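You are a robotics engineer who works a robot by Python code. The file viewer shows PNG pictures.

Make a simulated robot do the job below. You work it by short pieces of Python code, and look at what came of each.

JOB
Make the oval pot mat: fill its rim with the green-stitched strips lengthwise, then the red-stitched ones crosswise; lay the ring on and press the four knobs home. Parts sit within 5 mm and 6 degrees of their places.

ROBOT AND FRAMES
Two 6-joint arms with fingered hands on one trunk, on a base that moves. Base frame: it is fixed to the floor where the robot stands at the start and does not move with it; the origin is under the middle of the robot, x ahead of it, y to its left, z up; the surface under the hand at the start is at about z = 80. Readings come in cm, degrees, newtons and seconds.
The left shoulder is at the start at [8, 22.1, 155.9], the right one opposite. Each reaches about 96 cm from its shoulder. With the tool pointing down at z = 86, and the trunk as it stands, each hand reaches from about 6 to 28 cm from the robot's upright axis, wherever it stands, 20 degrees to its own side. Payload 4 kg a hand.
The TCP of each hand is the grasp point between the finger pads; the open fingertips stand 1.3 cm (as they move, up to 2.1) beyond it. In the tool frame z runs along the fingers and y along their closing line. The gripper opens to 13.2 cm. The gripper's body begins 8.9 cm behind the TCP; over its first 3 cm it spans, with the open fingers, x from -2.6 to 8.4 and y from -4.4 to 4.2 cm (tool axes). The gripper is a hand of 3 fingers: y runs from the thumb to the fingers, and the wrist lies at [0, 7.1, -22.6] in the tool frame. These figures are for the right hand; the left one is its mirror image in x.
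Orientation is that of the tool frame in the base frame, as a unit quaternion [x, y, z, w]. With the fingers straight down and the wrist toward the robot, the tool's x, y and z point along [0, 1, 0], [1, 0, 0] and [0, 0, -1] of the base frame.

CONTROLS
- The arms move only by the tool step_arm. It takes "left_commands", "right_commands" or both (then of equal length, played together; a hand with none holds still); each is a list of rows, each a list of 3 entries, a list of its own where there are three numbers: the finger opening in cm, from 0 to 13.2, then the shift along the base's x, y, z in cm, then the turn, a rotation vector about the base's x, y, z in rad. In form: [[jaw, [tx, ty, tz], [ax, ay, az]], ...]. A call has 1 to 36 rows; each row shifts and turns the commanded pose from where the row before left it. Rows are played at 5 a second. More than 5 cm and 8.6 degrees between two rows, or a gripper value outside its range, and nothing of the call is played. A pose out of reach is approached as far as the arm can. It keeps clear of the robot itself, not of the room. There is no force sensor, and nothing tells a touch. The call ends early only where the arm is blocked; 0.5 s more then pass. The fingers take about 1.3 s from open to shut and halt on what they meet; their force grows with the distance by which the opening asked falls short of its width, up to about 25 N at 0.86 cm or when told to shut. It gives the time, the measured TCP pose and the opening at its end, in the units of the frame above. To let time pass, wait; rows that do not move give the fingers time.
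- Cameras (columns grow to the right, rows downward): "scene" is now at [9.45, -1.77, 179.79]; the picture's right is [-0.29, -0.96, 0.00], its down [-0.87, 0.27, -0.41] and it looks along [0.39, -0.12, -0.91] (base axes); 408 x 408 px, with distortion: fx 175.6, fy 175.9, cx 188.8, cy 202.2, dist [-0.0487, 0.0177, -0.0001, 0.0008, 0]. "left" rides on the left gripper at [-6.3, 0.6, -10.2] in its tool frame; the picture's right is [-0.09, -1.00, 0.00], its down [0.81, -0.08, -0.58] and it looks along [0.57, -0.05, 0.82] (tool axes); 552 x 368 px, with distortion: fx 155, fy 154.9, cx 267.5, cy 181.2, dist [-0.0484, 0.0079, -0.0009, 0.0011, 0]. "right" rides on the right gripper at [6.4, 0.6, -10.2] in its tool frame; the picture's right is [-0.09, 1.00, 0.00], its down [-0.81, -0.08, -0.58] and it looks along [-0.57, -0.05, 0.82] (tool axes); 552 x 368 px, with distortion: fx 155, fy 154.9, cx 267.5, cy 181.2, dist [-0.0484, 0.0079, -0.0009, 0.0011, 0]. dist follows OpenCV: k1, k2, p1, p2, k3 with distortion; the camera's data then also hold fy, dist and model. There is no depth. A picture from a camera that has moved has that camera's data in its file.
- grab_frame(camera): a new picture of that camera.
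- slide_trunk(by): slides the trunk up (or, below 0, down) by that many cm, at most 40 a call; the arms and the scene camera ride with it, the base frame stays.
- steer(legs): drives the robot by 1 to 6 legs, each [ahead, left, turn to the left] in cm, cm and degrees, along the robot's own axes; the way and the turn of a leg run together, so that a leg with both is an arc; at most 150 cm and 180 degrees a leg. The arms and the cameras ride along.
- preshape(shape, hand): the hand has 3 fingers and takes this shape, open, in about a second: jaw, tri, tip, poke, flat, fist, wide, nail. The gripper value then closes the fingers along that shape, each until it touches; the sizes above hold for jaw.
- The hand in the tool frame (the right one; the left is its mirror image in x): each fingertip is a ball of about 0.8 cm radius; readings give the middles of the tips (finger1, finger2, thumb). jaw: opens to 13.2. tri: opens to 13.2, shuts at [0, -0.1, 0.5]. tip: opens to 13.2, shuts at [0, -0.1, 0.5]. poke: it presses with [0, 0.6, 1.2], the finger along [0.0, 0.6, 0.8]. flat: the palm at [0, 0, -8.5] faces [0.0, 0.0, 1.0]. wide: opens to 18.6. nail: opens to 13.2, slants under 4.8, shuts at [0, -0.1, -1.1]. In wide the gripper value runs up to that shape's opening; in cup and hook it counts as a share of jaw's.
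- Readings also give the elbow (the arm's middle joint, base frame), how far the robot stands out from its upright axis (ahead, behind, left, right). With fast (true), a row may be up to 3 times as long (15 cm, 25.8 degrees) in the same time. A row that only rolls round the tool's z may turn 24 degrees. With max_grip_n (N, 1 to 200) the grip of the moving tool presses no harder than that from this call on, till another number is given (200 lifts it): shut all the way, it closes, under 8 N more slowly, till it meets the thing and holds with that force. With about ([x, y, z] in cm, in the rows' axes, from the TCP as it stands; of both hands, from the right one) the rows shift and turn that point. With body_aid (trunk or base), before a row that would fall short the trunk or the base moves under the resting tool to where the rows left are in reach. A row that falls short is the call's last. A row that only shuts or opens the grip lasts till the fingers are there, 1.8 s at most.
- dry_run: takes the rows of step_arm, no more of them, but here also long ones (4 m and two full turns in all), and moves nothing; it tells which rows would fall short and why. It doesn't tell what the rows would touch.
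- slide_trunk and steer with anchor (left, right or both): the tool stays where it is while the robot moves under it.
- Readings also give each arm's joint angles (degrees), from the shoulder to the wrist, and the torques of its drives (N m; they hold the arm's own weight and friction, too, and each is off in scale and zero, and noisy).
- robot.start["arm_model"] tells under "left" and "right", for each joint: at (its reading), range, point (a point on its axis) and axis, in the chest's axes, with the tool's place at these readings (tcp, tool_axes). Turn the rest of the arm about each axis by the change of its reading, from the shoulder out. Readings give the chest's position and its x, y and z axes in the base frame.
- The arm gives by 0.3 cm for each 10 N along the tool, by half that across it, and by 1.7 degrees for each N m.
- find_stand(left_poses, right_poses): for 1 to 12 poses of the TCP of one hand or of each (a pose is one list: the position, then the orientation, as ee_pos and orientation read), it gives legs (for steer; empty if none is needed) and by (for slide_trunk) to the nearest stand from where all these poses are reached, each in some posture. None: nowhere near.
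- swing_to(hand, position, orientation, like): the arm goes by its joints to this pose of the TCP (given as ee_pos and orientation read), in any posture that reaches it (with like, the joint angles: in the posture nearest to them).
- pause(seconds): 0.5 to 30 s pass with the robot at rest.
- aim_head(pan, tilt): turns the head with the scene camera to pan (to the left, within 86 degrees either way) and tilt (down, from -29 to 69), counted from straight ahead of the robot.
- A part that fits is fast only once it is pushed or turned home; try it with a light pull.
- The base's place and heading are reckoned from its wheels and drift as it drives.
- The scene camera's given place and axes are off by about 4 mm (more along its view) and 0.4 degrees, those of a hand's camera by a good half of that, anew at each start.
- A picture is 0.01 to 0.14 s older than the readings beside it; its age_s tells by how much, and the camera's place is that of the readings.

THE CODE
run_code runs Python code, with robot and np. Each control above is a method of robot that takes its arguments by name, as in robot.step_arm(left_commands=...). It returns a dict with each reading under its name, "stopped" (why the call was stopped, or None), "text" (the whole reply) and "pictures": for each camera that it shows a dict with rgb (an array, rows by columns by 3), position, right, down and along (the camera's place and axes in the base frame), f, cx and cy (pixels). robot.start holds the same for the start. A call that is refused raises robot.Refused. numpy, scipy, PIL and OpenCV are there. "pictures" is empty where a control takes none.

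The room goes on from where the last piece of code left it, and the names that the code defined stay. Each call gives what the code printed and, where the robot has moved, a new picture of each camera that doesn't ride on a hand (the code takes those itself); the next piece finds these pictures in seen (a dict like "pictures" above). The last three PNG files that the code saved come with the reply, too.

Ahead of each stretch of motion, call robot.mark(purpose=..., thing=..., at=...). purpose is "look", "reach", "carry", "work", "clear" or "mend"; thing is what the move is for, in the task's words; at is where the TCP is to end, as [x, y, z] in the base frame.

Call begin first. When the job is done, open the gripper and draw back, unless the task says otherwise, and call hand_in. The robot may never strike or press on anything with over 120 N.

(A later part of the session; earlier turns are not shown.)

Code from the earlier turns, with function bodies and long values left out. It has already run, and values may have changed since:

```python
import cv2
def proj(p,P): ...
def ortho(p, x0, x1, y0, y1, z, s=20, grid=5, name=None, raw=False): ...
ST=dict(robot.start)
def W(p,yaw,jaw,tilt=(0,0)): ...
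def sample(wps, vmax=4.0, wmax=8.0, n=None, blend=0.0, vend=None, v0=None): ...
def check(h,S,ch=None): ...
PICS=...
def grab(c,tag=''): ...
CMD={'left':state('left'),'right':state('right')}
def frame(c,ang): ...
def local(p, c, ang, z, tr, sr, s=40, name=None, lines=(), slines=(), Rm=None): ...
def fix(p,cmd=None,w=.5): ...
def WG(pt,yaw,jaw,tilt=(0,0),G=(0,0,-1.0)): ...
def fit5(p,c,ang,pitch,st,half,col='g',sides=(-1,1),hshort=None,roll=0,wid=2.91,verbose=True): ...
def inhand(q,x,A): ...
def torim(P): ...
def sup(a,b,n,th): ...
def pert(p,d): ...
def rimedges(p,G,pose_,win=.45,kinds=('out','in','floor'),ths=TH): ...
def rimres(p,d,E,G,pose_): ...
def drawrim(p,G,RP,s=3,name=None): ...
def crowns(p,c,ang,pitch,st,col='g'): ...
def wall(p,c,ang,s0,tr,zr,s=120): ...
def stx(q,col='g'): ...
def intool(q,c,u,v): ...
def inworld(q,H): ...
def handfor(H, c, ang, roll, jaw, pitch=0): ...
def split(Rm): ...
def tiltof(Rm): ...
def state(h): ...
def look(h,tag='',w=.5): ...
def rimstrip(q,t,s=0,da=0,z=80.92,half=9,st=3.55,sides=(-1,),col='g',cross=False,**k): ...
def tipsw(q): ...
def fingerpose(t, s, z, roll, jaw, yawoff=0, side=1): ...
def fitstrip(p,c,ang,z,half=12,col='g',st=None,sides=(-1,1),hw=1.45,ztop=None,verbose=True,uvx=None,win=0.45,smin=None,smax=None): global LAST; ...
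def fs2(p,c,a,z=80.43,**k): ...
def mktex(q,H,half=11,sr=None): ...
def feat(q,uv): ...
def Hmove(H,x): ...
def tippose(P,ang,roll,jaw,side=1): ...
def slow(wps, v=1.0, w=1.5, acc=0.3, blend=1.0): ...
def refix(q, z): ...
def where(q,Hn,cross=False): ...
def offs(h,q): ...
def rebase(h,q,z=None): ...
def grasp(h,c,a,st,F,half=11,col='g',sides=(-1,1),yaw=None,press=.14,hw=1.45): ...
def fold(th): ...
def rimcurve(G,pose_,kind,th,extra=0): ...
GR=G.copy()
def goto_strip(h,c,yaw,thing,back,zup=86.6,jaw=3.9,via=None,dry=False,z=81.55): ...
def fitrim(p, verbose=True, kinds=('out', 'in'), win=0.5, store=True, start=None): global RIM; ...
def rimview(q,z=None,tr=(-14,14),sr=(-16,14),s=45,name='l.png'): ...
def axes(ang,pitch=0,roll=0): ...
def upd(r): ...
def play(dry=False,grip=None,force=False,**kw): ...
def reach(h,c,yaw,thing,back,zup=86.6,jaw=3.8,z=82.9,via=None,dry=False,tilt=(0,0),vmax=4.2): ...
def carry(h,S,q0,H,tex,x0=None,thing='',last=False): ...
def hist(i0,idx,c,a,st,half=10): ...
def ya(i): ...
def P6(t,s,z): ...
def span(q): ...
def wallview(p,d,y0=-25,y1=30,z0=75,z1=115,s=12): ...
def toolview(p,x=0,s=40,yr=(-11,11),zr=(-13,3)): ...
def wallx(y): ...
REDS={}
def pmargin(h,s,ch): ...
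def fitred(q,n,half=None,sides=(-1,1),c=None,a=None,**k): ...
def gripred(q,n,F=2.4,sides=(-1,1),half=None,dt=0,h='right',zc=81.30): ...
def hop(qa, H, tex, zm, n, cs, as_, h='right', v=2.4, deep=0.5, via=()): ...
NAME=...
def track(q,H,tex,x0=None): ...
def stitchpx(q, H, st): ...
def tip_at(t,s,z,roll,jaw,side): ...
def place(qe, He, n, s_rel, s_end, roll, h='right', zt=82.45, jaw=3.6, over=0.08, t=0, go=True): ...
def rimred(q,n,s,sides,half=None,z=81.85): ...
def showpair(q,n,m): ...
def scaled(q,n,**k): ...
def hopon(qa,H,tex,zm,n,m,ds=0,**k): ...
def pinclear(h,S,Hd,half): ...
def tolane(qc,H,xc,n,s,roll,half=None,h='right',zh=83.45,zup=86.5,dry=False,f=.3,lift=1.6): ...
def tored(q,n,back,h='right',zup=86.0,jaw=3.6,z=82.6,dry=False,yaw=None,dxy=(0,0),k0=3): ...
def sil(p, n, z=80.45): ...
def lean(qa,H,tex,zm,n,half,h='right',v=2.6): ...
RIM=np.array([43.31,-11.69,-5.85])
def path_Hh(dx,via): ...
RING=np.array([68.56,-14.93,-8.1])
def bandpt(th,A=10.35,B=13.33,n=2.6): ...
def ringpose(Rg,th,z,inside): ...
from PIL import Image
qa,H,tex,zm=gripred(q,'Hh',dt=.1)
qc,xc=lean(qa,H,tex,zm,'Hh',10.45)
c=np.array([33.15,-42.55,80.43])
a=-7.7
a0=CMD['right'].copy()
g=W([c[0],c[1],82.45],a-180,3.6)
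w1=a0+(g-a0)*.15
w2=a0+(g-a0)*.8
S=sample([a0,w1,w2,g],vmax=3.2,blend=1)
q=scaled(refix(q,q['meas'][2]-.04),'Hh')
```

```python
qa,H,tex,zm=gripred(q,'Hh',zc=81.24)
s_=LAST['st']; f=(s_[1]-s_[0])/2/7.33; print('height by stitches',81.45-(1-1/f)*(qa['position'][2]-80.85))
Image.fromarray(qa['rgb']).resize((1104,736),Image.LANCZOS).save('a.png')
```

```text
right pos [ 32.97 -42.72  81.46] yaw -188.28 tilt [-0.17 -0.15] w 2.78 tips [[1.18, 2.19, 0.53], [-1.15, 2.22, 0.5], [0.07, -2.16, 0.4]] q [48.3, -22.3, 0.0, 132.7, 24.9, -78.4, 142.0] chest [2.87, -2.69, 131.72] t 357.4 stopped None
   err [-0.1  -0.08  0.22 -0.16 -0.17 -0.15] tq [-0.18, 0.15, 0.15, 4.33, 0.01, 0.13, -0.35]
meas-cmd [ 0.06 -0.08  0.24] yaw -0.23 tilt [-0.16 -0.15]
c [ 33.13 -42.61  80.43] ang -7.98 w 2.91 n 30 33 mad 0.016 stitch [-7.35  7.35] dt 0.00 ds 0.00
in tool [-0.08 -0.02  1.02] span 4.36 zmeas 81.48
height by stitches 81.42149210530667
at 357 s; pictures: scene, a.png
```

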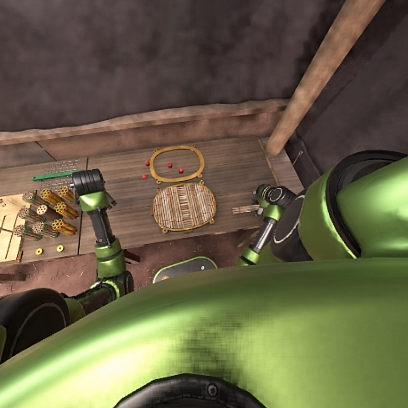

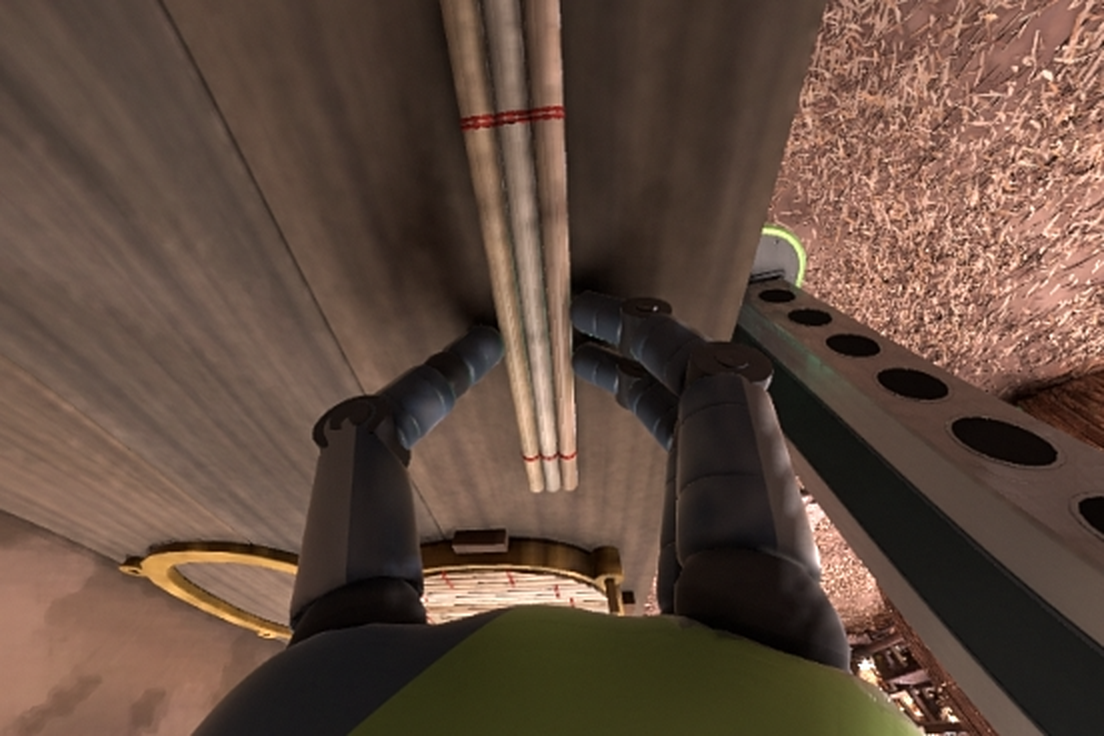

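```python
qc,xc=lean(qa,H,tex,zm,'Hh',10.45)
print(stitchpx(qc,Hmove(H,xc),7.33))
Image.fromarray(qc['rgb']).resize((1104,736),Image.LANCZOS).save('a.png')
```

```text
9 rows
right margin 11 elbow min 129 q5 -79..-75 q6 143..161 maxstep 5
right pos [ 40.29 -36.92  81.79] yaw -186.32 tilt [ 2.48 -0.7 ] w 2.71 tips [[1.18, 2.19, 0.53], [-1.15, 2.22, 0.5], [0.07, -2.16, 0.4]] q [29.3, -17.6, 0.0, 129.7, 17.0, -75.1, 159.1] chest [2.86, -2.7, 131.72] t 359.9 stopped None
   err [-0.11  0.03  0.25 -0.11  0.04 -0.29] tq [-1.62, 1.98, 0.24, 4.12, 0.07, 0.36, -0.15]
meas-cmd [ 0.   -0.02  0.21] yaw -0.13 tilt [ 0.03 -0.24]
in hand: across -0.02 along 0.02 up 0.29 pitch 0.8 roll -0.3 turn 0.2  rms 0.034
span 4.36
[-0.02  0.02]
at 360 s; pictures: scene, a.png
```

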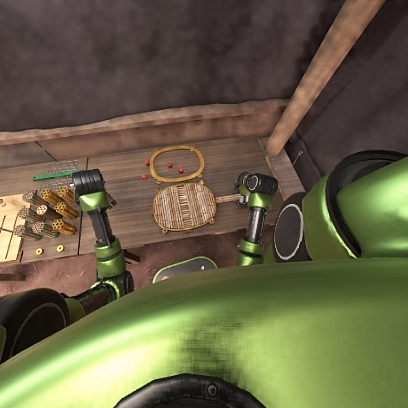

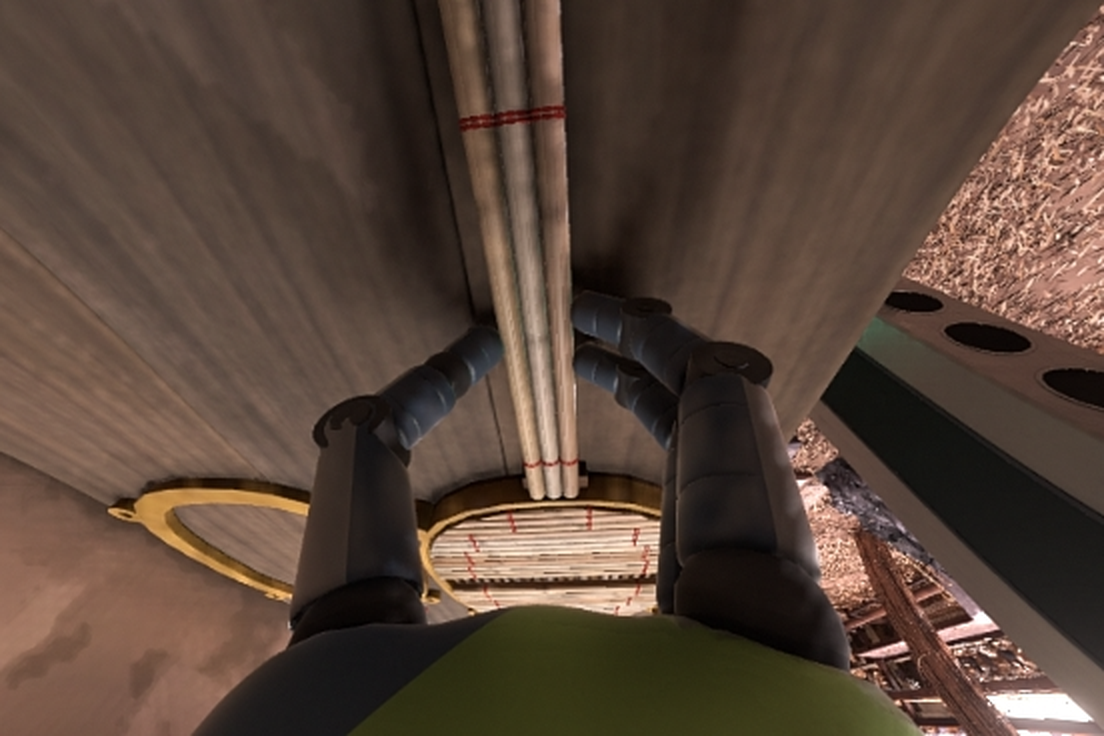

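```python
d=CMD['right'].copy(); d[2]-=.25
play(right=np.array([d])); qc=look('right','deep'); xc=track(qc,H,tex,xc+np.array([0,0,.15,0,0,0])); print('span',span(qc),stitchpx(qc,Hmove(H,xc),7.33))
Csave=CMD['right'].copy()
tolane(qc,H,xc,'Hh',0.05,0,f=.15,zup=87.1,lift=2.8,zh=83.6,dry=True)
CMD['right']=Csave.copy()
```

```text
right pos [ 40.31 -36.92  81.53] yaw -186.32 tilt [ 2.48 -0.7 ] w 2.71 tips [[1.18, 2.19, 0.53], [-1.15, 2.22, 0.5], [0.07, -2.16, 0.4]] q [29.2, -17.7, 0.0, 129.4, 17.0, -74.7, 159.1] chest [2.84, -2.61, 131.82] t 360.4 stopped None
   err [-0.09  0.03  0.24 -0.11  0.04 -0.29] tq [-1.91, 1.59, 0.61, 4.22, 0.17, 0.47, -0.25]
meas-cmd [ 0.01 -0.03  0.23] yaw -0.06 tilt [ 0.07 -0.26]
in hand: across -0.03 along 0.02 up 0.55 pitch 0.6 roll 0.0 turn 0.2  rms 0.038
span 4.36 [-0.02  0.02]
16 rows, pin clearance 1.28
[[  40.4  -37.    82.5 -186.3    2.5   -0.6    2.3]
 [  40.5  -36.3   84.6 -184.1    2.5   -0.6    2.3]
 [  40.7  -34.3   86.1 -177.     2.5   -0.6    2.3]
 [  41.   -32.3   87.  -169.9    2.4   -0.6    2.3]
 [  41.2  -30.3   87.  -162.8    2.2   -0.6    2.3]
 [  41.4  -28.3   87.  -155.7    1.9   -0.6    2.3]
 [  41.7  -26.3   87.  -148.6    1.7   -0.6    2.3]
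 [  41.9  -24.3   87.  -141.5    1.5   -0.7    2.3]
 [  42.1  -22.3   87.1 -134.4    1.3   -0.7    2.3]
 [  42.4  -20.3   87.1 -127.3    1.1   -0.7    2.3]
 [  42.6  -18.3   87.1 -120.2    0.8   -0.7    2.3]
 [  42.8  -16.3   87.1 -113.1    0.6   -0.7    2.3]
 [  43.1  -14.3   87.1 -106.     0.4   -0.7    2.3]
 [  43.3  -12.3   87.   -98.8    0.2   -0.8    2.3]
 [  43.4  -11.6   85.2  -96.4    0.1   -0.8    2.3]
 [  43.4  -11.6   84.1  -96.4    0.1   -0.8    2.3]]
right margin 11 elbow min 123 q5 -104..-77 q6 120..160 maxstep 4
every row is in reach
right fingertips at the last pose, as now bent (base frame): [[44.3, -13.8, 83.5], [41.9, -13.6, 83.4], [43.6, -9.4, 83.6]]
at 360 s; pictures: scene
```

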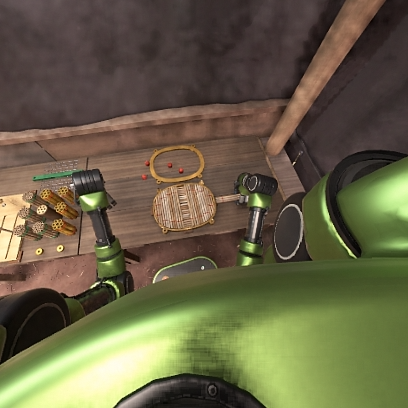

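```python
qe,He=tolane(qc,H,xc,'Hh',0.05,0,f=.15,zup=86.9,lift=2.8,zh=83.75)
Image.fromarray(qe['rgb']).resize((1104,736),Image.LANCZOS).save('a.png')
rimview(qe,z=82.2,tr=(-13,13),sr=(-8,8),s=40,name='b.png')
```

```text
16 rows, pin clearance 1.08
right margin 11 elbow min 123 q5 -103..-77 q6 120..160 maxstep 4
right pos [ 43.33 -11.25  84.04] yaw -96.31 tilt [-0.05 -0.92] w 2.7 tips [[1.18, 2.19, 0.53], [-1.15, 2.22, 0.5], [0.07, -2.16, 0.4]] q [-11.4, -5.9, 0.0, 123.6, 38.3, -99.9, 120.3] chest [2.86, -2.65, 131.74] t 364.2 stopped None
   err [-0.08  0.39 -0.18  0.08 -0.16 -0.15] tq [-0.72, 5.22, 0.56, 5.43, 0.42, 0.33, -0.21]
meas-cmd [ 0.03  0.38 -0.14] yaw 0.08 tilt [-0.13 -0.13]
in hand: across 0.12 along -0.02 up -0.15 pitch 1.0 roll 0.0 turn 0.2  rms 0.075
span 4.36 stitches against the deep hold [-0.02 -0.05]
rim [ 43.36 -11.77  -5.86] moved [ 0.05 -0.08 -0.01] cam dz, lean [ 0.02 -0.01 -0.04] n 78 sd [0.06 0.06 0.53 0.02] mad 0.14
held part: t,s [0.   0.24] z 83.70 turn 0.08 roll -0.1 pitch -0.2
[(array([ 1.26, -1.95]), np.float64(83.66)), (array([-1.07, -1.96]), np.float64(83.65)), (array([0.18, 2.41]), np.float64(83.78))]
at 364 s; pictures: scene, a.png, b.png
```

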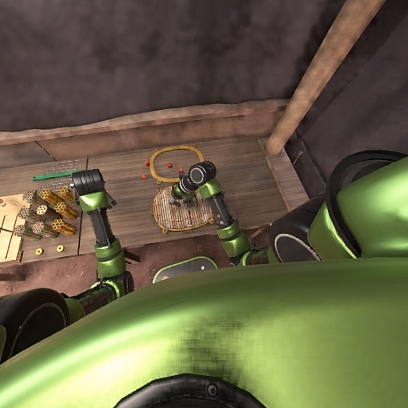

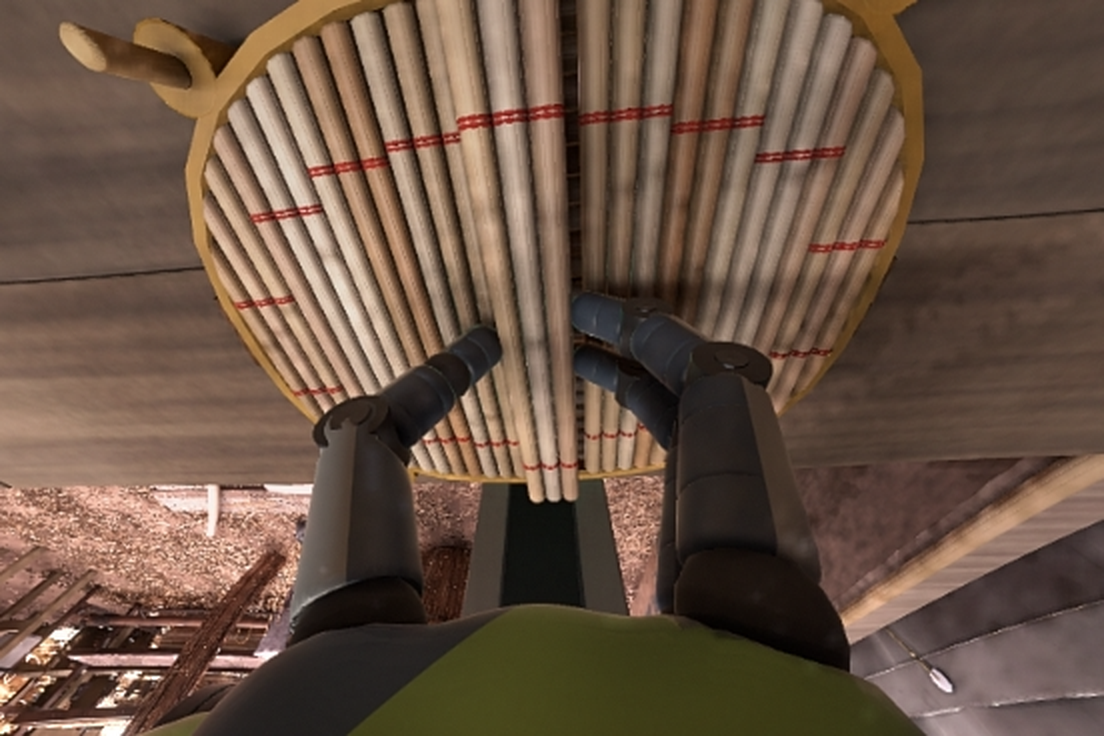

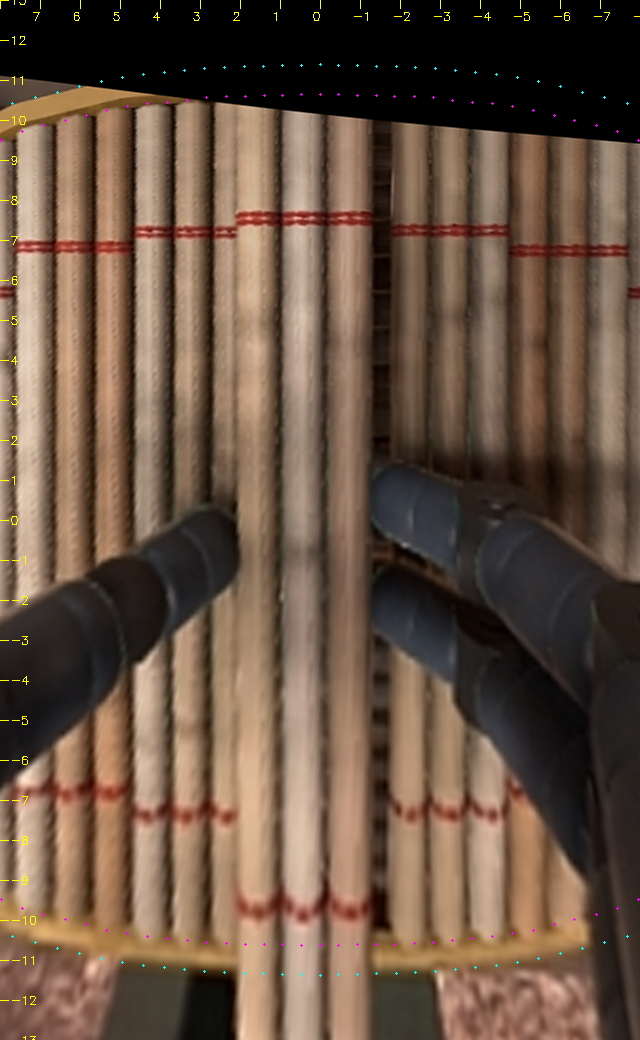

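```python
u_,v_=frame(0,RIM[2]); d=CMD['right'].copy(); d[:3]+=-.27*v_+[0,0,-.27]
robot.mark(purpose='carry',thing=NAME['Hh'],at=[float(x) for x in d[:3]])
play(right=np.array([d])); qe=fitrim(look('right','hover'),store=False); where(qe,He,cross=True); print([(torim(t),round(t[2],2)) for t in tipsw(qe)]); print(stitchpx(qe,He,7.33))
r=qe['rim']; c,u,v=inworld(qe,He); print('against the rim as seen',((c-[r[0],r[1],0])@u_).round(2),((c-[r[0],r[1],0])@v_).round(2))
local(qe,r,r[2],81.9,(-13,13),(-6,6),s=45,name='b.png',slines=(-1.7,1.7));
local(qe,r,r[2],c[2],(-13,13),(-6,6),s=45,name='c.png',slines=(-1.48,1.48));
```

```text
right pos [ 43.44 -11.62  83.8 ] yaw -96.54 tilt [ 0.18 -0.93] w 2.7 tips [[1.18, 2.19, 0.53], [-1.15, 2.22, 0.5], [0.07, -2.16, 0.4]] q [-10.8, -6.1, 0.0, 123.5, 38.5, -99.8, 119.8] chest [2.86, -2.66, 131.74] t 364.7 stopped None
   err [ 0.06  0.29 -0.15 -0.15  0.06 -0.16] tq [-0.55, 4.56, 0.31, 4.69, 0.3, 0.24, -0.33]
meas-cmd [ 0.1   0.26 -0.09] yaw -0.08 tilt [ 0.06 -0.11]
rim [ 43.37 -11.84  -5.85] moved [ 0.06 -0.15 -0.  ] cam dz, lean [ 0.06 -0.02 -0.04] n 78 sd [0.06 0.06 0.56 0.02] mad 0.21
held part: t,s [ 0.04 -0.09] z 83.49 turn -0.08 roll 0.1 pitch -0.1
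[(array([ 1.3 , -2.28]), np.float64(83.45)), (array([-1.03, -2.29]), np.float64(83.44)), (array([0.23, 2.08]), np.float64(83.58))]
[-0.02 -0.01]
against the rim as seen -0.03 0.05
at 365 s; pictures: scene, b.png, c.png
```

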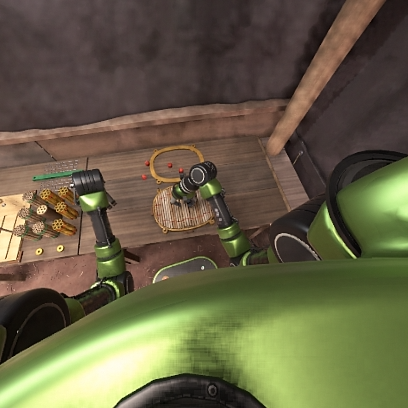

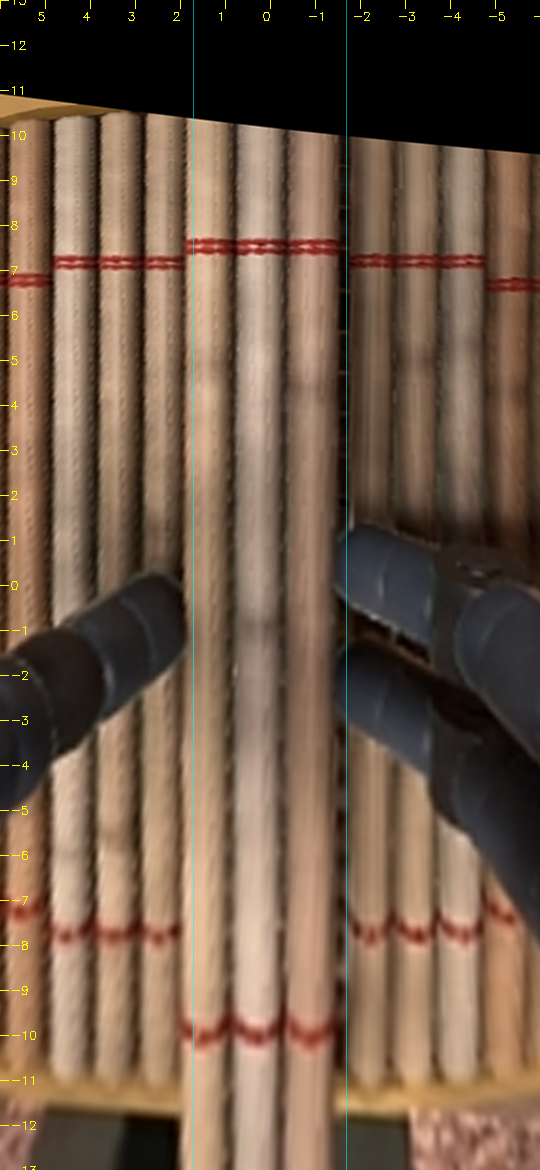

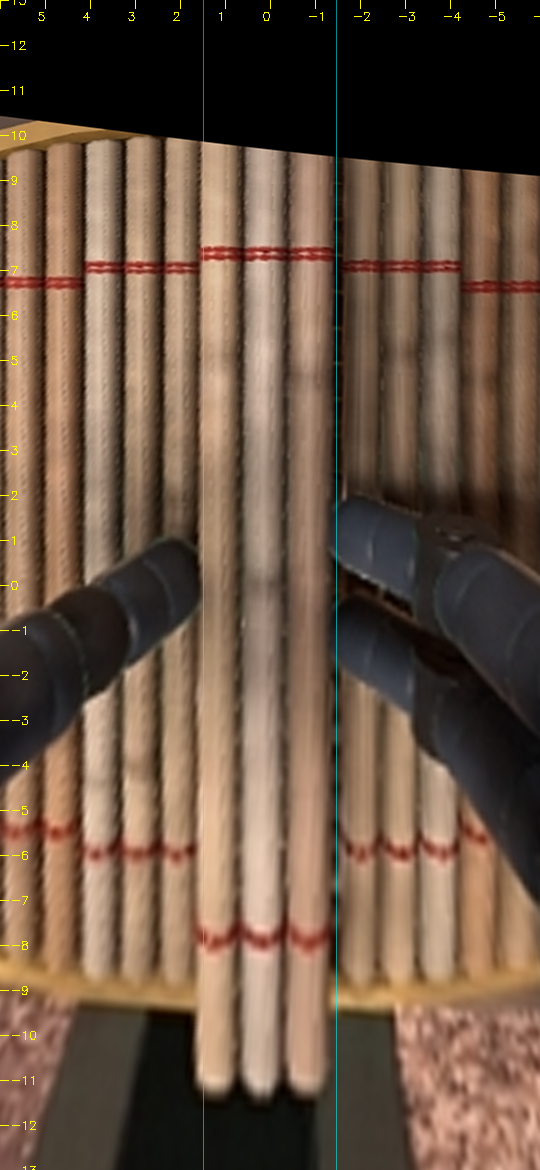

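```python
o=CMD['right'].copy(); o[6]=3.8
robot.mark(purpose='clear',thing=NAME['Hh'],at=[float(x) for x in o[:3]])
play(right=np.array([o]))
q=fitrim(look('right','placed'),store=False)
Image.fromarray(q['rgb']).resize((1104,736),Image.LANCZOS).save('a.png')
r=q['rim']; local(q,r,r[2],82.2,(-13,13),(-16,16),s=34,name='b.png');
```

```text
right pos [ 43.44 -11.64  83.78] yaw -96.54 tilt [ 0.06 -0.92] w 3.74 tips [[1.16, 2.55, 0.47], [-1.26, 2.74, 0.55], [-0.02, -2.71, 0.36]] q [-10.8, -6.1, 0.0, 123.4, 38.5, -99.8, 119.7] chest [2.85, -2.65, 131.74] t 365.7 stopped None
   err [ 0.06  0.27 -0.17 -0.15 -0.05 -0.16] tq [-1.25, 4.8, 0.69, 5.19, 0.22, 0.21, -0.29]
meas-cmd [ 0.1   0.24 -0.11] yaw -0.07 tilt [-0.02 -0.1 ]
rim [ 43.36 -11.82  -5.99] moved [ 0.05 -0.13 -0.14] cam dz, lean [ 0.05 -0.02 -0.04] n 80 sd [0.06 0.06 0.54 0.02] mad 0.18
at 366 s; pictures: scene, a.png, b.png
```

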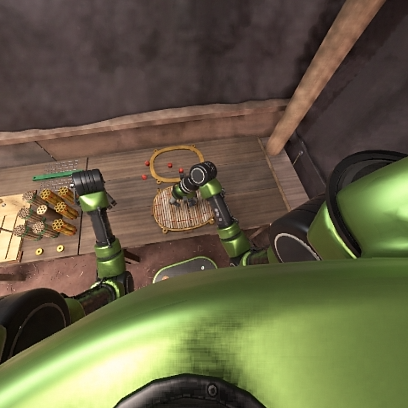

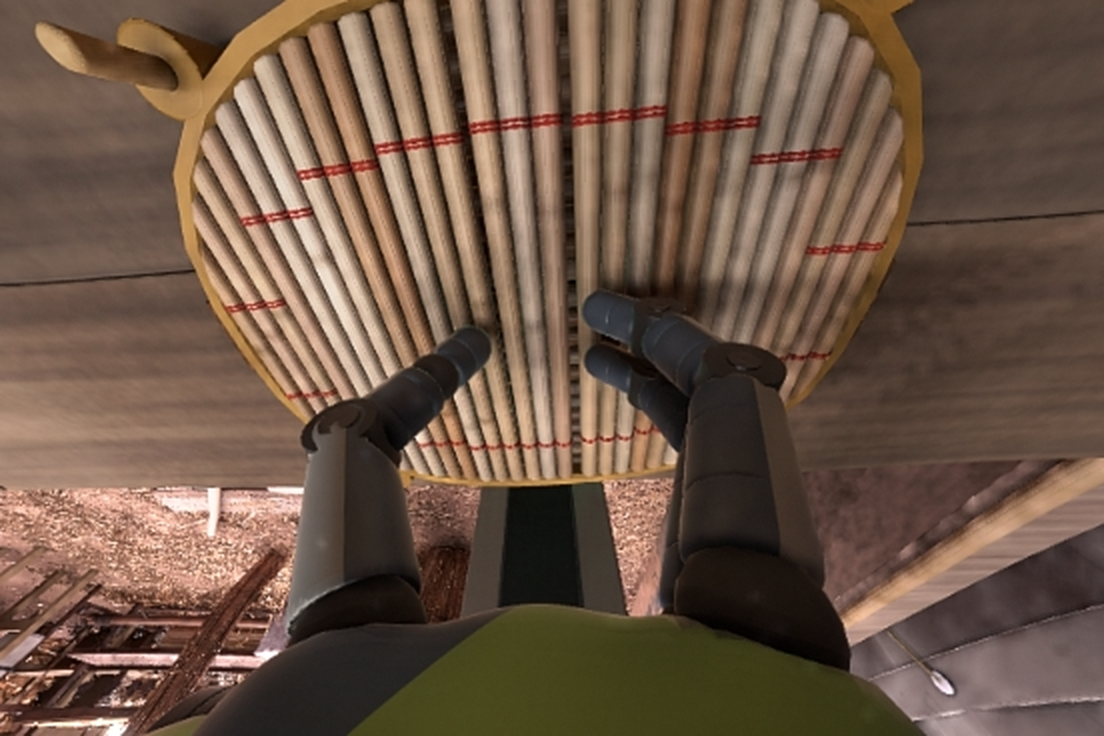

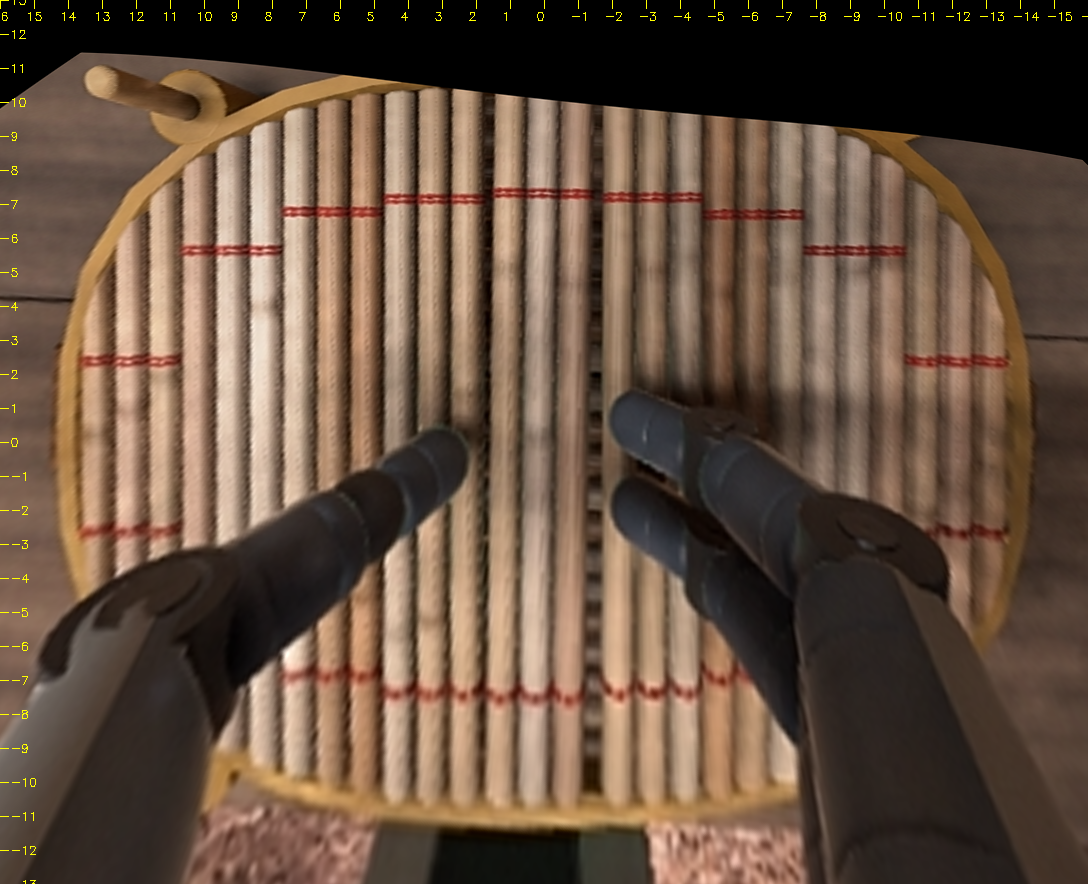

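```python
print({k:ST[k] for k in ST if k not in ('pictures','text')})
ps=grab('scene','ring'); pl=grab('left','ring')
Image.fromarray(pl['rgb']).resize((1104,736),Image.LANCZOS).save('a.png')
ortho(ps,25,90,-40,15,80.9,s=16,name='b.png')
u_,v_=frame(0,RING[2]); th=np.radians(np.arange(0,360,10)); B=np.array([np.array([RING[0],RING[1],80.95])+bandpt(t)[0][0]*u_+bandpt(t)[0][1]*v_ for t in th])
L=[]
for i,p in enumerate(PICS):
    if p['cam']=='scene': continue
    uv=proj(p,B); d=B-p['position']; ok=(uv[:,0]>5)&(uv[:,0]<547)&(uv[:,1]>5)&(uv[:,1]<300)&((d@p['along'])/np.linalg.norm(d,axis=1)>.4)
    sc=(ok*(-d[:,2])/np.linalg.norm(d,axis=1)**2).sum(); L.append((round(sc,2),i,p['cam'],p['tag'],int(ok.sum()),p['position'].round(0),np.round(p['base'],1) if p.get('base') is not None else None))
for l in sorted(L,key=lambda x:-x[0])[:25]: print(l)
```

```text
{'stopped': None, 'time_s': 365.7, 'left_ee_pos': [51.97, 19.65, 89.58], 'left_orientation': [0.866, -0.5, 0.001, 0.0], 'left_width': 3.66, 'left_shape': 'jaw', 'left_fingertips': [[-1.21, 2.64, 0.51], [1.19, 2.63, 0.5], [0.02, -2.64, 0.41]], 'left_joint angles': [-5.3, 2.7, 0.0, 124.6, -21.8, -92.6, -152.5], 'left_joint torques': [-0.3, 8.67, 0.74, 8.96, -0.56, 0.57, -0.13], 'left_elbow': [16.19, 18.89, 94.41], 'right_ee_pos': [43.44, -11.64, 83.78], 'right_orientation': [0.998, -0.057, 0.008, -0.001], 'right_width': 3.74, 'right_shape': 'jaw', 'right_fingertips': [[1.16, 2.55, 0.47], [-1.26, 2.74, 0.55], [-0.02, -2.71, 0.36]], 'right_joint angles': [-10.8, -6.1, 0.0, 123.4, 38.5, -99.8, 119.7], 'right_joint torques': [-1.25, 4.8, 0.69, 5.19, 0.22, 0.21, -0.29], 'right_elbow': [10.52, -25.05, 93.84], 'trunk travel left (down, up)': [-57.0, 27.0], 'robot x, y, heading': [2.72, -2.57, -0.1], 'stands out': [55.6, 29.0, 30.2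, 30.5], 'chest position': [2.85, -2.65, 131.74], 'chest axes': [[1.0, 0.0005, -0.0016], [-0.0005, 1.0, -0.0001], [0.0016, 0.0001, 1.0]], 'head pan, tilt': [-17.0, 65.4], 'arm_model': {'left': {'at': [0.0, 38.82, 0.0, 37.09, 0.0, -115.77, 0.01], 'range': [[-107.0, 107.0], [-66.0, 124.0], [0.0, 0.0], [2.0, 147.0], [-164.0, 164.0], [-115.0, 115.0], [-172.0, 172.0]], 'point': [[7.4, 22.08, 10.4], [7.44, 22.08, 0.04], [14.53, 22.08, -8.7], [34.0, 22.08, -26.7], [43.72, 22.08, -33.01], [66.3, 22.08, -38.59], [61.83, 22.08, -43.98]], 'axis': [[-0.0036, 0.0, 1.0], [0.0, -1.0, 0.0], [0.0, 0.0, 0.0], [0.0, -1.0, 0.0], [-0.9708, 0.0, 0.2399], [0.0, -1.0, 0.0], [0.6381, 0.0, 0.7699]], 'slides': [False, False, False, False, False, False, False], 'tcp': [59.36, 22.08, -61.19], 'tool_axes': [[-0.0001, 1.0, 0.0], [1.0, 0.0001, 0.0061], [0.0061, 0.0001, -1.0]]}, 'right': {'at': [0.0, 38.83, 0.0, 37.1, 0.0, -115.8, 0.0], 'range': [[-107.0, 107.0], [-66.0, 124.0], [0.0, 0.0], [2.0, 147.0], [-164.0, 164.0], [-115.0, 115.0], [-172.0, 172.0]], 'point': [[7.4, -22.08, 10.4], [7.44, -22.08, 0.04], [14.53, -22.08, -8.7], [34.01, -22.08, -26.7], [43.72, -22.08, -33.0], [66.3, -22.08, -38.57], [61.83, -22.08, -43.96]], 'axis': [[0.0036, 0.0, -1.0], [0.0, -1.0, 0.0], [0.0, 0.0, 0.0], [0.0, -1.0, 0.0], [0.9709, 0.0, -0.2395], [0.0, -1.0, 0.0001], [-0.6382, -0.0001, -0.7698]], 'slides': [False, False, False, False, False, False, False], 'tcp': [59.37, -22.08, -61.18], 'tool_axes': [[0.0, 1.0, -0.0001], [1.0, 0.0, 0.0059], [0.0059, -0.0001, -1.0]]}}, "left joints allow a turn about the tool's z of": [40.0, -20.0], "right joints allow a turn about the tool's z of": [50.0, -20.0], 'left hand out of reach, approached as far as the arm can': 'row 5 (row 5: the arm would meet the other arm; short by 1.4 cm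 and 1.0 degrees)', 'stopped in row 15 (left hand)': 'the arm was blocked; the commanded pose is now the measured one'}
(np.float64(1.0), 137, 'right', 'deep', 25, array([ 73., -30.,  92.]), np.int64(1))
(np.float64(0.69), 1, 'right', 'start', 21, array([ 61., -16., 104.]), np.int64(0))
(np.float64(0.68), 16, 'left', 'hoverRim', 26, array([52., -6., 98.]), np.int64(1))
(np.float64(0.68), 19, 'left', 'nailopen', 26, array([52., -6., 98.]), np.int64(1))
(np.float64(0.66), 20, 'left', 'nailhover', 36, array([48., -1., 96.]), np.int64(1))
(np.float64(0.65), 34, 'left', 'pushedG2', 31, array([50., -6., 92.]), np.int64(1))
(np.float64(0.63), 32, 'left', 'lifted', 36, array([48., -2., 93.]), np.int64(1))
(np.float64(0.62), 33, 'left', 'hoverG2place', 31, array([49., -6., 93.]), np.int64(1))
(np.float64(0.62), 136, 'right', 'grip', 16, array([ 67., -34.,  92.]), np.int64(1))
(np.float64(0.6), 135, 'right', 'X', 17, array([ 68., -34.,  93.]), np.int64(1))
(np.float64(0.58), 30, 'left', 'jawdown', 36, array([47., -2., 92.]), np.int64(1))
(np.float64(0.57), 31, 'left', 'jawshut', 36, array([47., -2., 92.]), np.int64(1))
(np.float64(0.55), 23, 'left', 'hoverG2place', 24, array([50., -6., 93.]), np.int64(1))
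(np.float64(0.54), 54, 'left', 'hoverG5', 27, array([47., -6., 94.]), np.int64(1))
(np.float64(0.53), 56, 'left', 'pushedG5', 26, array([48., -6., 93.]), np.int64(1))
(np.float64(0.52), 29, 'left', 'hoverG2place', 22, array([50., -6., 92.]), np.int64(1))
(np.float64(0.51), 57, 'left', 'pushedG5b', 25, array([48., -7., 93.]), np.int64(1))
(np.float64(0.5), 22, 'left', 'nailgrip', 27, array([48., -2., 92.]), np.int64(1))
(np.float64(0.49), 4, 'right', 'turn', 36, array([ 48., -44., 106.]), np.int64(0))
(np.float64(0.49), 7, 'right', 'stand', 36, array([ 47., -44., 106.]), np.int64(1))
(np.float64(0.49), 12, 'right', 'gripG2', 36, array([ 47., -44., 106.]), np.int64(1))
(np.float64(0.49), 18, 'right', 'fell', 36, array([ 47., -44., 106.]), np.int64(1))
(np.float64(0.49), 21, 'right', 'nail', 36, array([ 48., -44., 106.]), np.int64(1))
(np.float64(0.49), 25, 'right', 'nailgrip2', 36, array([ 47., -44., 106.]), np.int64(1))
(np.float64(0.49), 43, 'right', 'G5fell', 36, array([ 48., -44., 106.]), np.int64(1))
at 366 s; pictures: a.png, b.png
```

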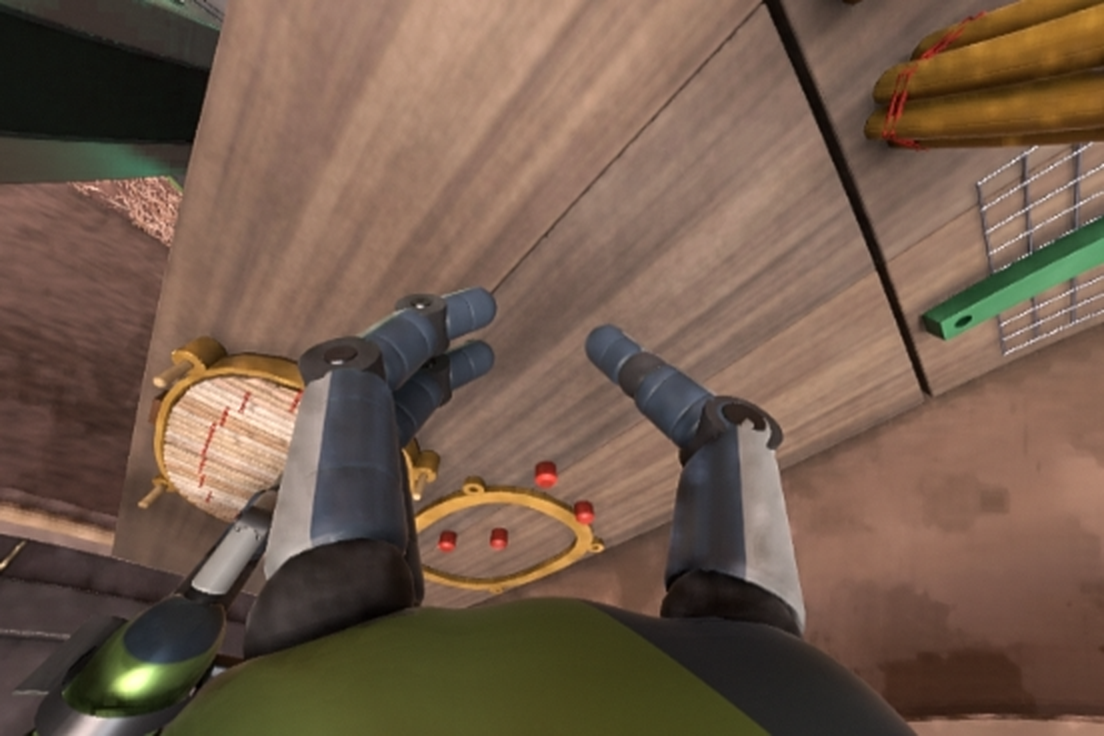

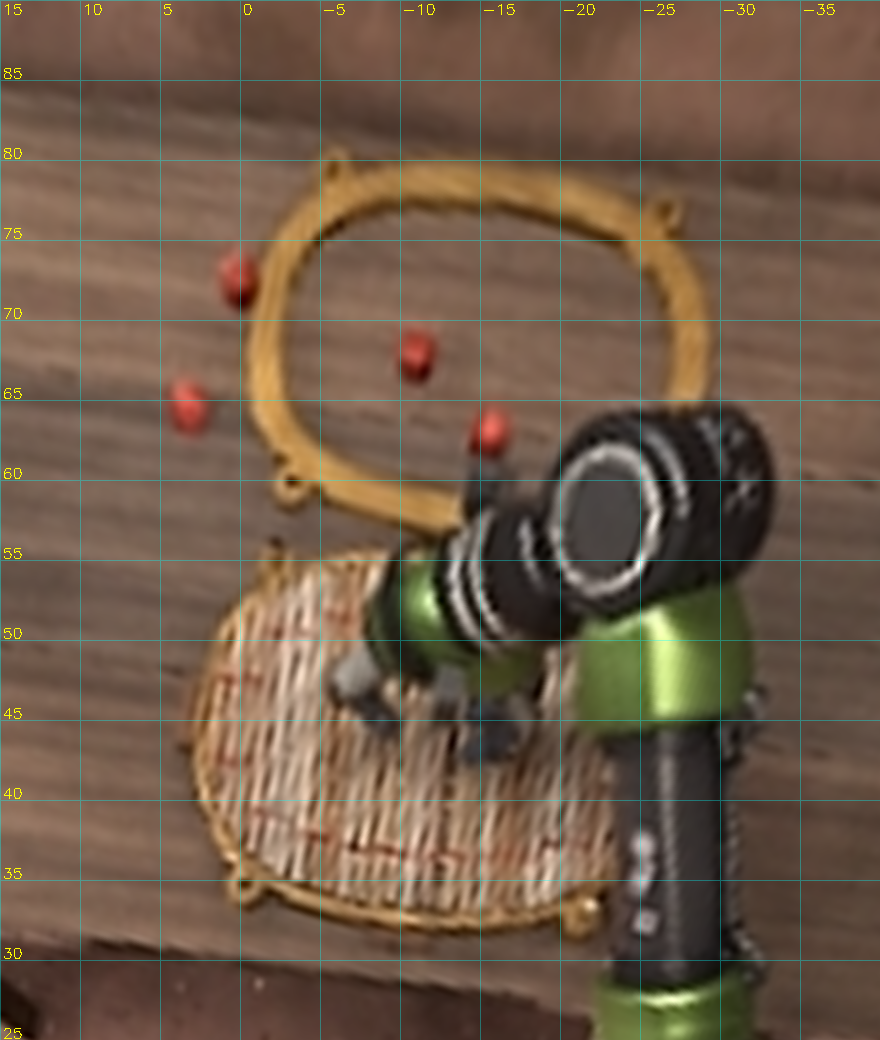

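```python
def fx(i):
    p=PICS[i]; 
    return fix(p,p.get('cmd'))
ims=[]
for i in (137,16,1):
    p=fx(i); ims.append(cv2.resize(p['rgb'],None,fx=2,fy=2,interpolation=cv2.INTER_CUBIC))
Image.fromarray(np.vstack(ims[:2])).save('a.png')
local(fx(137),RING,RING[2],80.95,(-14,14),(-17,17),s=36,name='b.png');
local(fx(16),RING,RING[2],80.95,(-14,14),(-17,21),s=32,name='c.png');
print(GR)
```

```text
[10.62852703 13.60238513  2.56469125  0.73305905 82.19161599 80.51581908
  0.17865995]
at 366 s; pictures: a.png, b.png, c.png
```

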